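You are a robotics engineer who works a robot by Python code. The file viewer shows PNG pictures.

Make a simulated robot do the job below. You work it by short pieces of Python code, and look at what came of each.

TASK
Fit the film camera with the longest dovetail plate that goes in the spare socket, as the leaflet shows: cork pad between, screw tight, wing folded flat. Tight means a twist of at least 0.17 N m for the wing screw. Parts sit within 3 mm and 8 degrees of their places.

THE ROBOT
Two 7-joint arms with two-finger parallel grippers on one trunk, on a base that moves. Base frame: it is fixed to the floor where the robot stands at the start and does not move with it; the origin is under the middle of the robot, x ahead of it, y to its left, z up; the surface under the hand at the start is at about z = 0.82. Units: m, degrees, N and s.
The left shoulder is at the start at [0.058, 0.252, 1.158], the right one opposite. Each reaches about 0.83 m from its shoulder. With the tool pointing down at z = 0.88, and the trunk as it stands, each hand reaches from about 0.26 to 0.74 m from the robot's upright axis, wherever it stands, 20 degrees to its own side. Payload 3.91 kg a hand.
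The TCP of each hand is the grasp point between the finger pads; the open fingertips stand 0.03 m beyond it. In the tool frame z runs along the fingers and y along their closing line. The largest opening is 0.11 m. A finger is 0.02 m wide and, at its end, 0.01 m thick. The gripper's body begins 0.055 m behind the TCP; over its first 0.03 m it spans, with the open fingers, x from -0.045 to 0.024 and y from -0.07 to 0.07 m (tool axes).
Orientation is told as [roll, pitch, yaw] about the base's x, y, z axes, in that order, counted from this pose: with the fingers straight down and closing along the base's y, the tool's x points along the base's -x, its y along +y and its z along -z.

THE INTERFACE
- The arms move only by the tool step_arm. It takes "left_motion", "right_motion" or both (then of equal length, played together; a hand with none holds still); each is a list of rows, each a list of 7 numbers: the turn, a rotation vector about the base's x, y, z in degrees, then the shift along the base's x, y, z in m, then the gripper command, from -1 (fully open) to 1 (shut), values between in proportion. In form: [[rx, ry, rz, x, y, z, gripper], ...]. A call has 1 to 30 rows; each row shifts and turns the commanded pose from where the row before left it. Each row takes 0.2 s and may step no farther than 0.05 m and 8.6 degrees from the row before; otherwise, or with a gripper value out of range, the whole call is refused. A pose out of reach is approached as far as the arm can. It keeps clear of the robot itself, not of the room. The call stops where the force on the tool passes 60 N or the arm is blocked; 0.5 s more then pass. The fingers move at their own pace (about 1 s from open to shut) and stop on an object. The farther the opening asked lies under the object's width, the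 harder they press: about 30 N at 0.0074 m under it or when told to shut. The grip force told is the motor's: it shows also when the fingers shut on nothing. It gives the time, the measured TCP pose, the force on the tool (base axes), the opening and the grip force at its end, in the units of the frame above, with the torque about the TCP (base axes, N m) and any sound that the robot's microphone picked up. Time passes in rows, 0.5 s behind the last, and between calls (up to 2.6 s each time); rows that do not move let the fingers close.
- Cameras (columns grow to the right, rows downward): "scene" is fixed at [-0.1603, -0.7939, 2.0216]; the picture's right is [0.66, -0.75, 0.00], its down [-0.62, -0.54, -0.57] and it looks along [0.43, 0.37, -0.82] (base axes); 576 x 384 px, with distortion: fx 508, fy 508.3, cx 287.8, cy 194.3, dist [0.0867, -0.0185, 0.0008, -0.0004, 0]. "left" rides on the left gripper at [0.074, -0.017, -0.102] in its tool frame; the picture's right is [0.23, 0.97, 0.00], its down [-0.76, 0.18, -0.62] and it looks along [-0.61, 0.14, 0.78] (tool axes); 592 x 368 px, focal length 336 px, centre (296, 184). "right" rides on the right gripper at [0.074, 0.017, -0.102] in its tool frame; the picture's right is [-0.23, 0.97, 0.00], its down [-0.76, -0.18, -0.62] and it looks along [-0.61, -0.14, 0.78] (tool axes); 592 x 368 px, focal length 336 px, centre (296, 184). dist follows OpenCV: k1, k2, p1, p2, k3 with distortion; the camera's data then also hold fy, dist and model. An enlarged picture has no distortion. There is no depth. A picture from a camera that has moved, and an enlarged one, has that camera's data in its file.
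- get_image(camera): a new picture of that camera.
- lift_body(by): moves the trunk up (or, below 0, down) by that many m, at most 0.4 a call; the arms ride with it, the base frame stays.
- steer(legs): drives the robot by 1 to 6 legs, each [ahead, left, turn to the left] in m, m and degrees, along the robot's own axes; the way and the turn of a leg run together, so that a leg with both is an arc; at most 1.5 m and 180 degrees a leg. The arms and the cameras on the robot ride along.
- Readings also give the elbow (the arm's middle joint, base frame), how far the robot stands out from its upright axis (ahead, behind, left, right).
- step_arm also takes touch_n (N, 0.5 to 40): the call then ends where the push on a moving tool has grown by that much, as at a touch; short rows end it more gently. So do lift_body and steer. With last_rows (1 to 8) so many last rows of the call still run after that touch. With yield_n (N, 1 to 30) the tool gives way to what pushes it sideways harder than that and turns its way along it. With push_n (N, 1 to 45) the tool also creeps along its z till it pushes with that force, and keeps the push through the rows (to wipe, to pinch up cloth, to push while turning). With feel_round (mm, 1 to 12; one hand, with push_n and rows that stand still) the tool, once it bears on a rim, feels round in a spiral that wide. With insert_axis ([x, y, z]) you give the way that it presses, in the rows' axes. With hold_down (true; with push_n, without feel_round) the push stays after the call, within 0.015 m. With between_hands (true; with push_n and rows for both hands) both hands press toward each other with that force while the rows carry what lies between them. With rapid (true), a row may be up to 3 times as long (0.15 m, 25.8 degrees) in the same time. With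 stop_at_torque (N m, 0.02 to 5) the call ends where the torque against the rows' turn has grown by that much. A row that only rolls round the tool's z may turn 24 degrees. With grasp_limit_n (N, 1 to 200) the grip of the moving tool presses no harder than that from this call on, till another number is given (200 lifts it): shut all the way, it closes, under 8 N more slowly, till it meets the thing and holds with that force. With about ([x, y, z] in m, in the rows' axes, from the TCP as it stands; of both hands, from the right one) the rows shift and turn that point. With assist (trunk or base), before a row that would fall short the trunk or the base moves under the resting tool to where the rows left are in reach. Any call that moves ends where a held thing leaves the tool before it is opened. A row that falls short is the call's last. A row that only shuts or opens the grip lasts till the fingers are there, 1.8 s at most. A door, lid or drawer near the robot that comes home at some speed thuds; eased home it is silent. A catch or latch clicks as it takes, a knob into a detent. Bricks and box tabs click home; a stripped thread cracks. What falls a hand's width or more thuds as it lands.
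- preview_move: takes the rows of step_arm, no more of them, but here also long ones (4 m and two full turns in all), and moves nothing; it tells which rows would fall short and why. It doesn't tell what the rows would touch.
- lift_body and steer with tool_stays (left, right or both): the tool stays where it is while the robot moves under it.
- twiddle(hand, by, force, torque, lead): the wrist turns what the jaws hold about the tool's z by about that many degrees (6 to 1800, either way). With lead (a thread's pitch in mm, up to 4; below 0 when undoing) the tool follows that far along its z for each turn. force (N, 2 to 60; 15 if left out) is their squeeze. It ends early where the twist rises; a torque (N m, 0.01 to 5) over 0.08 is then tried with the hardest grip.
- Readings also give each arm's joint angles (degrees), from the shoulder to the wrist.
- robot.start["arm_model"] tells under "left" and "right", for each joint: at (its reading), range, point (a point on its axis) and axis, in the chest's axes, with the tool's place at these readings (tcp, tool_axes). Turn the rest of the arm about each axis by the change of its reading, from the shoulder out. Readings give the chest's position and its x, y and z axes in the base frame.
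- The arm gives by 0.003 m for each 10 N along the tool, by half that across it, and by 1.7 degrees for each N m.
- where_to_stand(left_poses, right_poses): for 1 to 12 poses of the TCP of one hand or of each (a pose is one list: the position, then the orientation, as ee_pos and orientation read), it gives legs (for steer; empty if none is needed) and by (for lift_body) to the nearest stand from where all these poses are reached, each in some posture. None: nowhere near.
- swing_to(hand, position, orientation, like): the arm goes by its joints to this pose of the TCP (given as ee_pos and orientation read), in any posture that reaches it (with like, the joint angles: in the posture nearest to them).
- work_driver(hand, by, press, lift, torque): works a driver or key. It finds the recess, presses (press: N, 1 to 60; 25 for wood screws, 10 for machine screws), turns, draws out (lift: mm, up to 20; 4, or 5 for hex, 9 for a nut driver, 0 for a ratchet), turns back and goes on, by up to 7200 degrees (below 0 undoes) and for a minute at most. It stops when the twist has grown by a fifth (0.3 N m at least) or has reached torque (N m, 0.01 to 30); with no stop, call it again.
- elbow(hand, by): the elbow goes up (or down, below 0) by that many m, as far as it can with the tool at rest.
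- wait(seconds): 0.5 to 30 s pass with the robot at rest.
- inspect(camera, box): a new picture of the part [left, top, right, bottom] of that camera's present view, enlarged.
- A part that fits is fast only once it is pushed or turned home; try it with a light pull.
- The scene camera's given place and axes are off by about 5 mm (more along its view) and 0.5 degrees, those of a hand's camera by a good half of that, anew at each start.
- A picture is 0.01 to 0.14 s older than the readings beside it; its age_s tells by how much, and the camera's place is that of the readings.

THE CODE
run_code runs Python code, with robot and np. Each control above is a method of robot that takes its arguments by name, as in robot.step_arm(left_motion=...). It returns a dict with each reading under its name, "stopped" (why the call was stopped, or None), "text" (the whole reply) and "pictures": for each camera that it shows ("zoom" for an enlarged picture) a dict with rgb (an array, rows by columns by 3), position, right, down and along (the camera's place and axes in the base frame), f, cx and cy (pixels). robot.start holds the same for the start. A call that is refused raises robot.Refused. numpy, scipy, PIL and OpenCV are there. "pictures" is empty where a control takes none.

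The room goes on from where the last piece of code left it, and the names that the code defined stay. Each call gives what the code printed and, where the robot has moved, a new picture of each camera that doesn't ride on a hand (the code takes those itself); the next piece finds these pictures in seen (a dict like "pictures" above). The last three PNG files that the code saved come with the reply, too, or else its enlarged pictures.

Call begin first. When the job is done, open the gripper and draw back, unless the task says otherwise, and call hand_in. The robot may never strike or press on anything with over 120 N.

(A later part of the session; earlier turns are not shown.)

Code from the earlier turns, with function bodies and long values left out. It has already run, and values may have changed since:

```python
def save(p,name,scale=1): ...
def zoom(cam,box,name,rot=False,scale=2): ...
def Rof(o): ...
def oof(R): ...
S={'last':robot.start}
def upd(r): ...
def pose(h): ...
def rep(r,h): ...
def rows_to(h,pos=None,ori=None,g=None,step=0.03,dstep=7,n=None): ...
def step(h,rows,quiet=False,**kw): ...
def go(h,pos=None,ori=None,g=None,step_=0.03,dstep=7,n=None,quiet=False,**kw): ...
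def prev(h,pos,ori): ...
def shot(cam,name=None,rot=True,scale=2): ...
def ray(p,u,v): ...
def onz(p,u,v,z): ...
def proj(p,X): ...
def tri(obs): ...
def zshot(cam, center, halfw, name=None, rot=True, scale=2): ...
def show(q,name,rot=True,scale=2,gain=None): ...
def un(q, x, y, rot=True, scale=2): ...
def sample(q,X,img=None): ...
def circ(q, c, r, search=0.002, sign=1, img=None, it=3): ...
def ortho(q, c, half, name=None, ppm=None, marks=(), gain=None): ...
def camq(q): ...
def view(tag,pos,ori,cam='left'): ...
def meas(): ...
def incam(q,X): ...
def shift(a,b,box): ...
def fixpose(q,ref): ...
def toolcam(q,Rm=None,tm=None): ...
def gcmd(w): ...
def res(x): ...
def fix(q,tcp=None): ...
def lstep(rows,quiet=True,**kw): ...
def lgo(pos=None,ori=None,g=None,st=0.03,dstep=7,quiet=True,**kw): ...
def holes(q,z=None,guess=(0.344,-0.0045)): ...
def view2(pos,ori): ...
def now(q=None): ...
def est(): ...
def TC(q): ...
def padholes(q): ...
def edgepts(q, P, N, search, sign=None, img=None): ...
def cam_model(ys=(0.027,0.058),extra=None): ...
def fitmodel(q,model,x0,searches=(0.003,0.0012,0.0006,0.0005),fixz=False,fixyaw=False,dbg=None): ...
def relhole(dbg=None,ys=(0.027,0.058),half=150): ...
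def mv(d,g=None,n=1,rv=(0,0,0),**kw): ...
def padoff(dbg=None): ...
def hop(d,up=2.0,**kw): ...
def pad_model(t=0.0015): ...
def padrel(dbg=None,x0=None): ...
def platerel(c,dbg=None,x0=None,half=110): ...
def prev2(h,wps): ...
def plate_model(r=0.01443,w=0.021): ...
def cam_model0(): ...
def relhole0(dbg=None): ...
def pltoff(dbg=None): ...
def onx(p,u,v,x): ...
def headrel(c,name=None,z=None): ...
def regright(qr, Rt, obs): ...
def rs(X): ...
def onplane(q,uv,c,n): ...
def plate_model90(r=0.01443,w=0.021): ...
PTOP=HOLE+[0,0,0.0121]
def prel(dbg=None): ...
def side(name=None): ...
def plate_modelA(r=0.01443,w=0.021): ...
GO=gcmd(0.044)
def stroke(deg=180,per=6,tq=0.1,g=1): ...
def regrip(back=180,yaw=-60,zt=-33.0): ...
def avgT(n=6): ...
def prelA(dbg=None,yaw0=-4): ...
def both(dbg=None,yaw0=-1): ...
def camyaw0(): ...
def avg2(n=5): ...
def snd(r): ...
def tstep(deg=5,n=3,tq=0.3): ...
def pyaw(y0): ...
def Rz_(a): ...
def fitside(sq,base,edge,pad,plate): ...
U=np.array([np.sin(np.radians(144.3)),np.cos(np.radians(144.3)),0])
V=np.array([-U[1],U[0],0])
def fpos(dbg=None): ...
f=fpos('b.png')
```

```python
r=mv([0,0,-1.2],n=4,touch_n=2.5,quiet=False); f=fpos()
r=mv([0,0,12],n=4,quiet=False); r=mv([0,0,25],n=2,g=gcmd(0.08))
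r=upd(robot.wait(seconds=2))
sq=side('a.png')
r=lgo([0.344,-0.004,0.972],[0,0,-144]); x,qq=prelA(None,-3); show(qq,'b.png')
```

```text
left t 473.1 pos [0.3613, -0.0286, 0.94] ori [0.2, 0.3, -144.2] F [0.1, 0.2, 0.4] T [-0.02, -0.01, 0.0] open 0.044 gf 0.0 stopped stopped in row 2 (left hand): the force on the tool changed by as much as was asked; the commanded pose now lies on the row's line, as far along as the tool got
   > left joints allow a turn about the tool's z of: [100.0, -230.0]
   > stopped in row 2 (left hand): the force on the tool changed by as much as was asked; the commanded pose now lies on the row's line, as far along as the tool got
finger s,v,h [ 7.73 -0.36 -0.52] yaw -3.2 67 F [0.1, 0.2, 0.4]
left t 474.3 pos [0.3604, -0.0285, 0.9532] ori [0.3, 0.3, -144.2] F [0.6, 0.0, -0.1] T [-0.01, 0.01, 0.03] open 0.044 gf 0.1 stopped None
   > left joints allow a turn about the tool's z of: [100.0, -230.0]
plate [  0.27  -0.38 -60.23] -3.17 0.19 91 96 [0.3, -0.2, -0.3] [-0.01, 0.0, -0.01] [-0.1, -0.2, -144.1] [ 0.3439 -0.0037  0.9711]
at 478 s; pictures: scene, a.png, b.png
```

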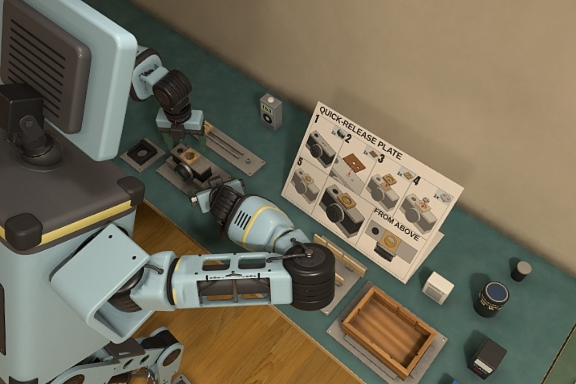

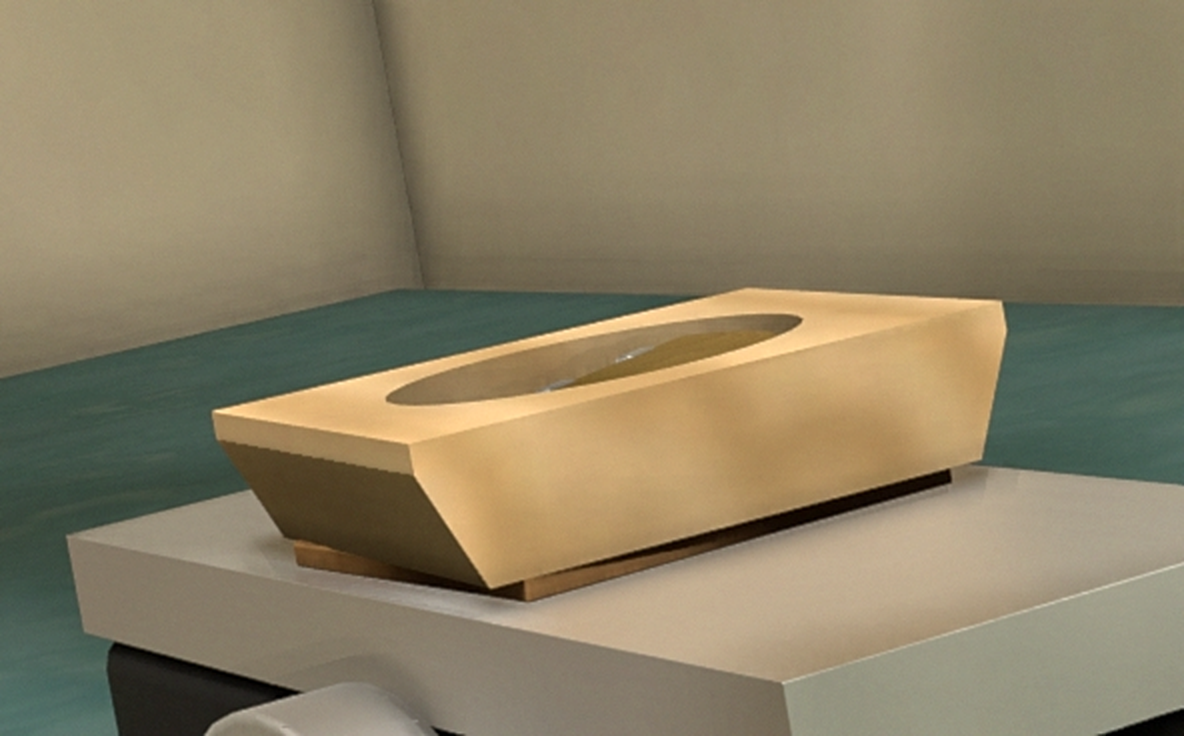

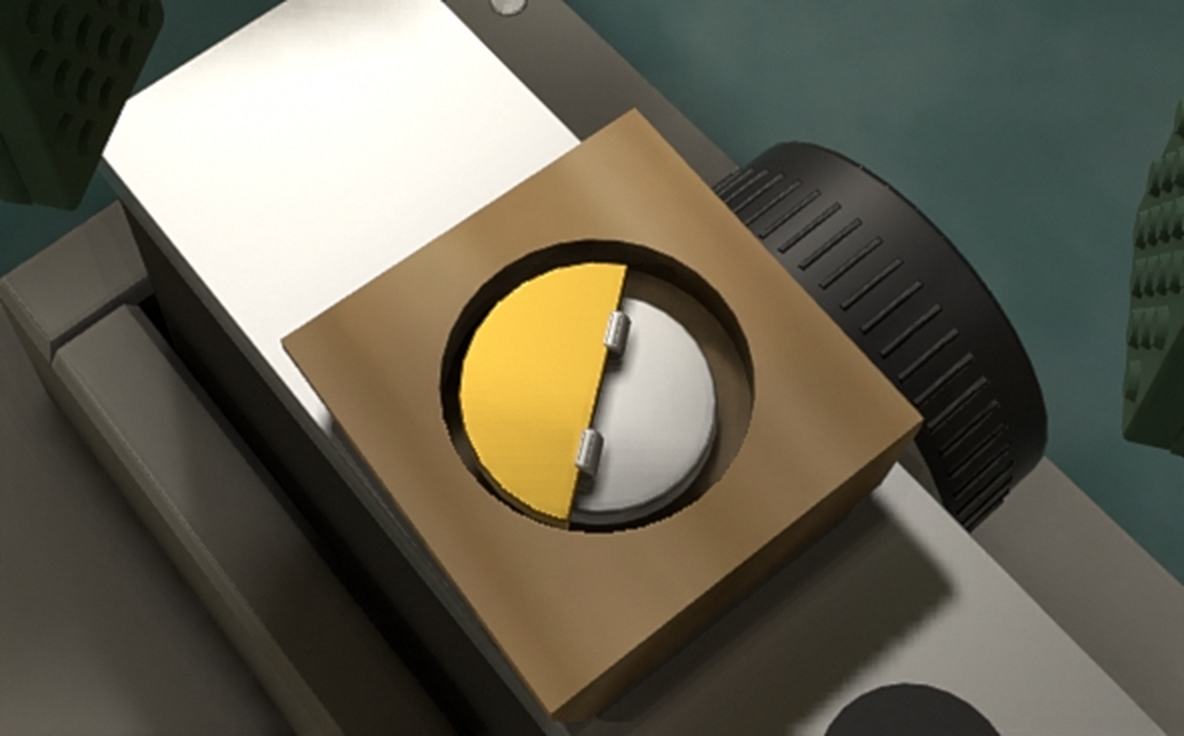

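```python
r=lgo([0.344,0.02,1.05],[0,0,-90],g=-1); snd(r)
r=lgo([0.33,0.10,1.10],[0,0,0]); rep(r,'left')
prev2('right',[([0.31,-0.22,0.99],[0,-35,45]),([0.29,-0.28,1.05],[0,-5,10]),([0.27,-0.30,1.10],[0,0,0])])
```

```text
left t 482.9 pos [0.3306, 0.1015, 1.1003] ori [-0.1, 0.2, -0.1] F [-0.1, 0.0, 0.0] T [0.03, -0.01, -0.03] open 0.1104 gf 0.1 stopped None
   > left joints allow a turn about the tool's z of: [250.0, -100.0]
12 every row is in reach
at 483 s; pictures: scene
```

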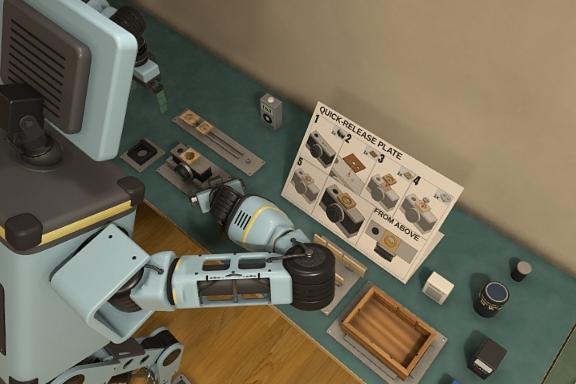

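```python
r=go('right',[0.30,-0.22,0.99],[0,-35,45],step_=0.02,dstep=5); r=go('right',[0.28,-0.28,1.05],[0,-5,10],dstep=6); r=go('right',[0.24,-0.32,1.10],[0,0,0])
r=upd(robot.wait(seconds=3)); snd(r)
q=robot.inspect(camera='scene',box=[115,95,275,205])['pictures']['zoom']; show(q,'a.png',rot=False)
q=zshot('left',PTOP,60,'b.png')
```

```text
right t 484.6 pos [0.2997, -0.22, 0.9884] ori [0.0, -35.0, 45.1] F [-0.2, 0.9, 0.3] T [-0.02, -0.03, -0.01] open 0.11 gf 0.1 stopped None
   > right joints allow a turn about the tool's z of: [310.0, -50.0]
right t 486.7 pos [0.2805, -0.2804, 1.0508] ori [0.3, -5.0, 9.8] F [-0.1, -0.1, 0.2] T [0.03, 0.01, 0.0] open 0.11 gf 0.0 stopped None
   > right joints allow a turn about the tool's z of: [290.0, -50.0]
right t 487.7 pos [0.2412, -0.3199, 1.1017] ori [-0.2, -0.1, 0.4] F [-0.2, -0.3, 0.8] T [0.01, -0.01, 0.02] open 0.11 gf 0.0 stopped None
   > right joints allow a turn about the tool's z of: [280.0, -60.0]
at 491 s; pictures: scene, a.png, b.png
```

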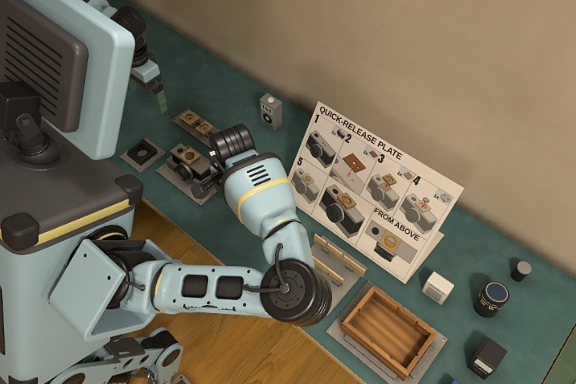

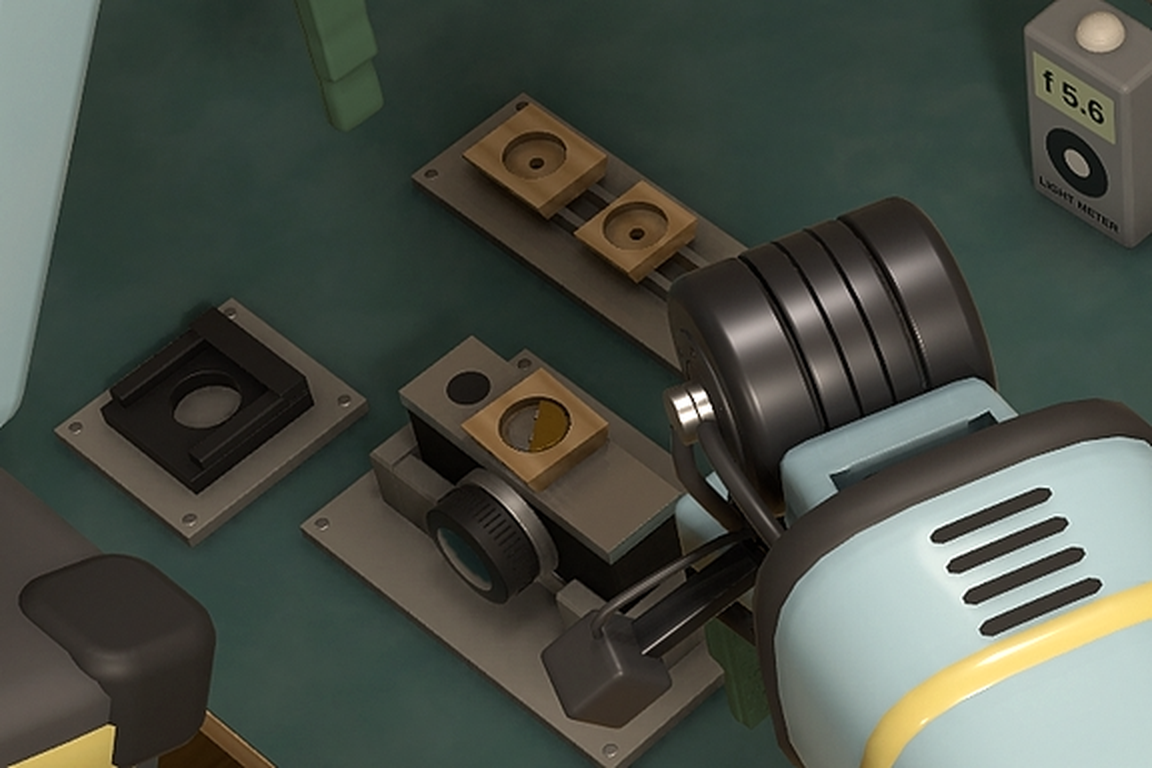

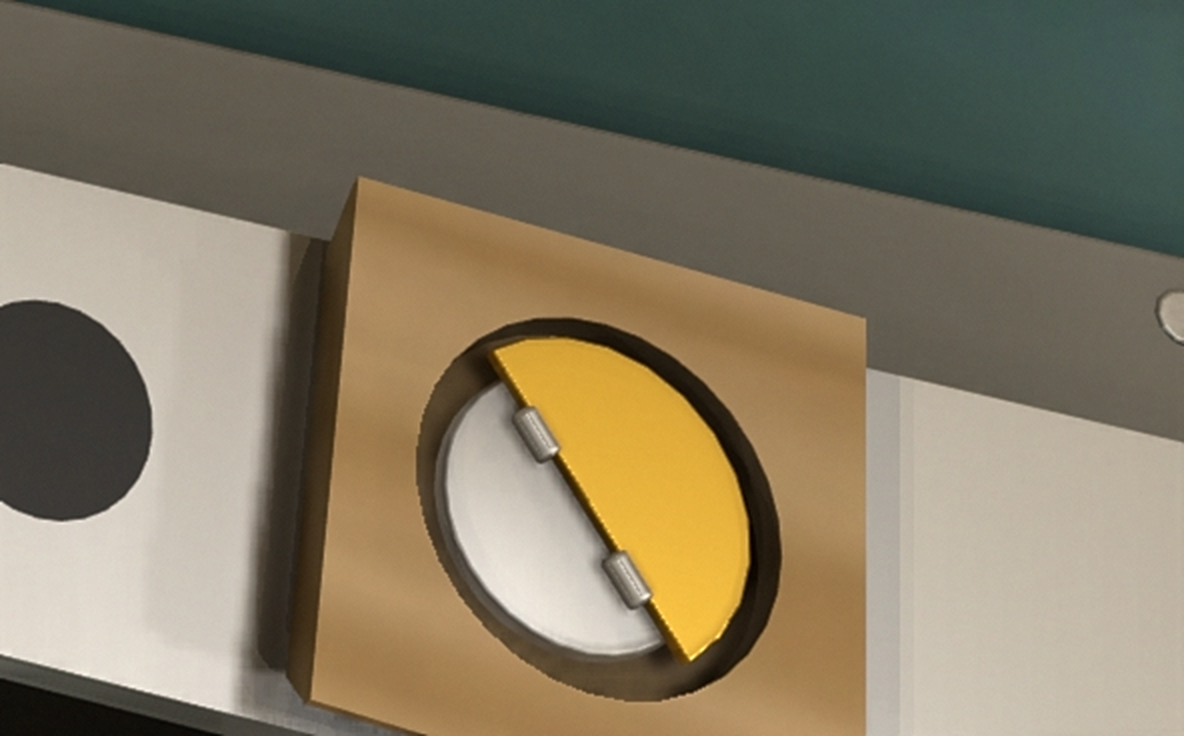

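Request:
hand_in()

```text
Handed in.
```

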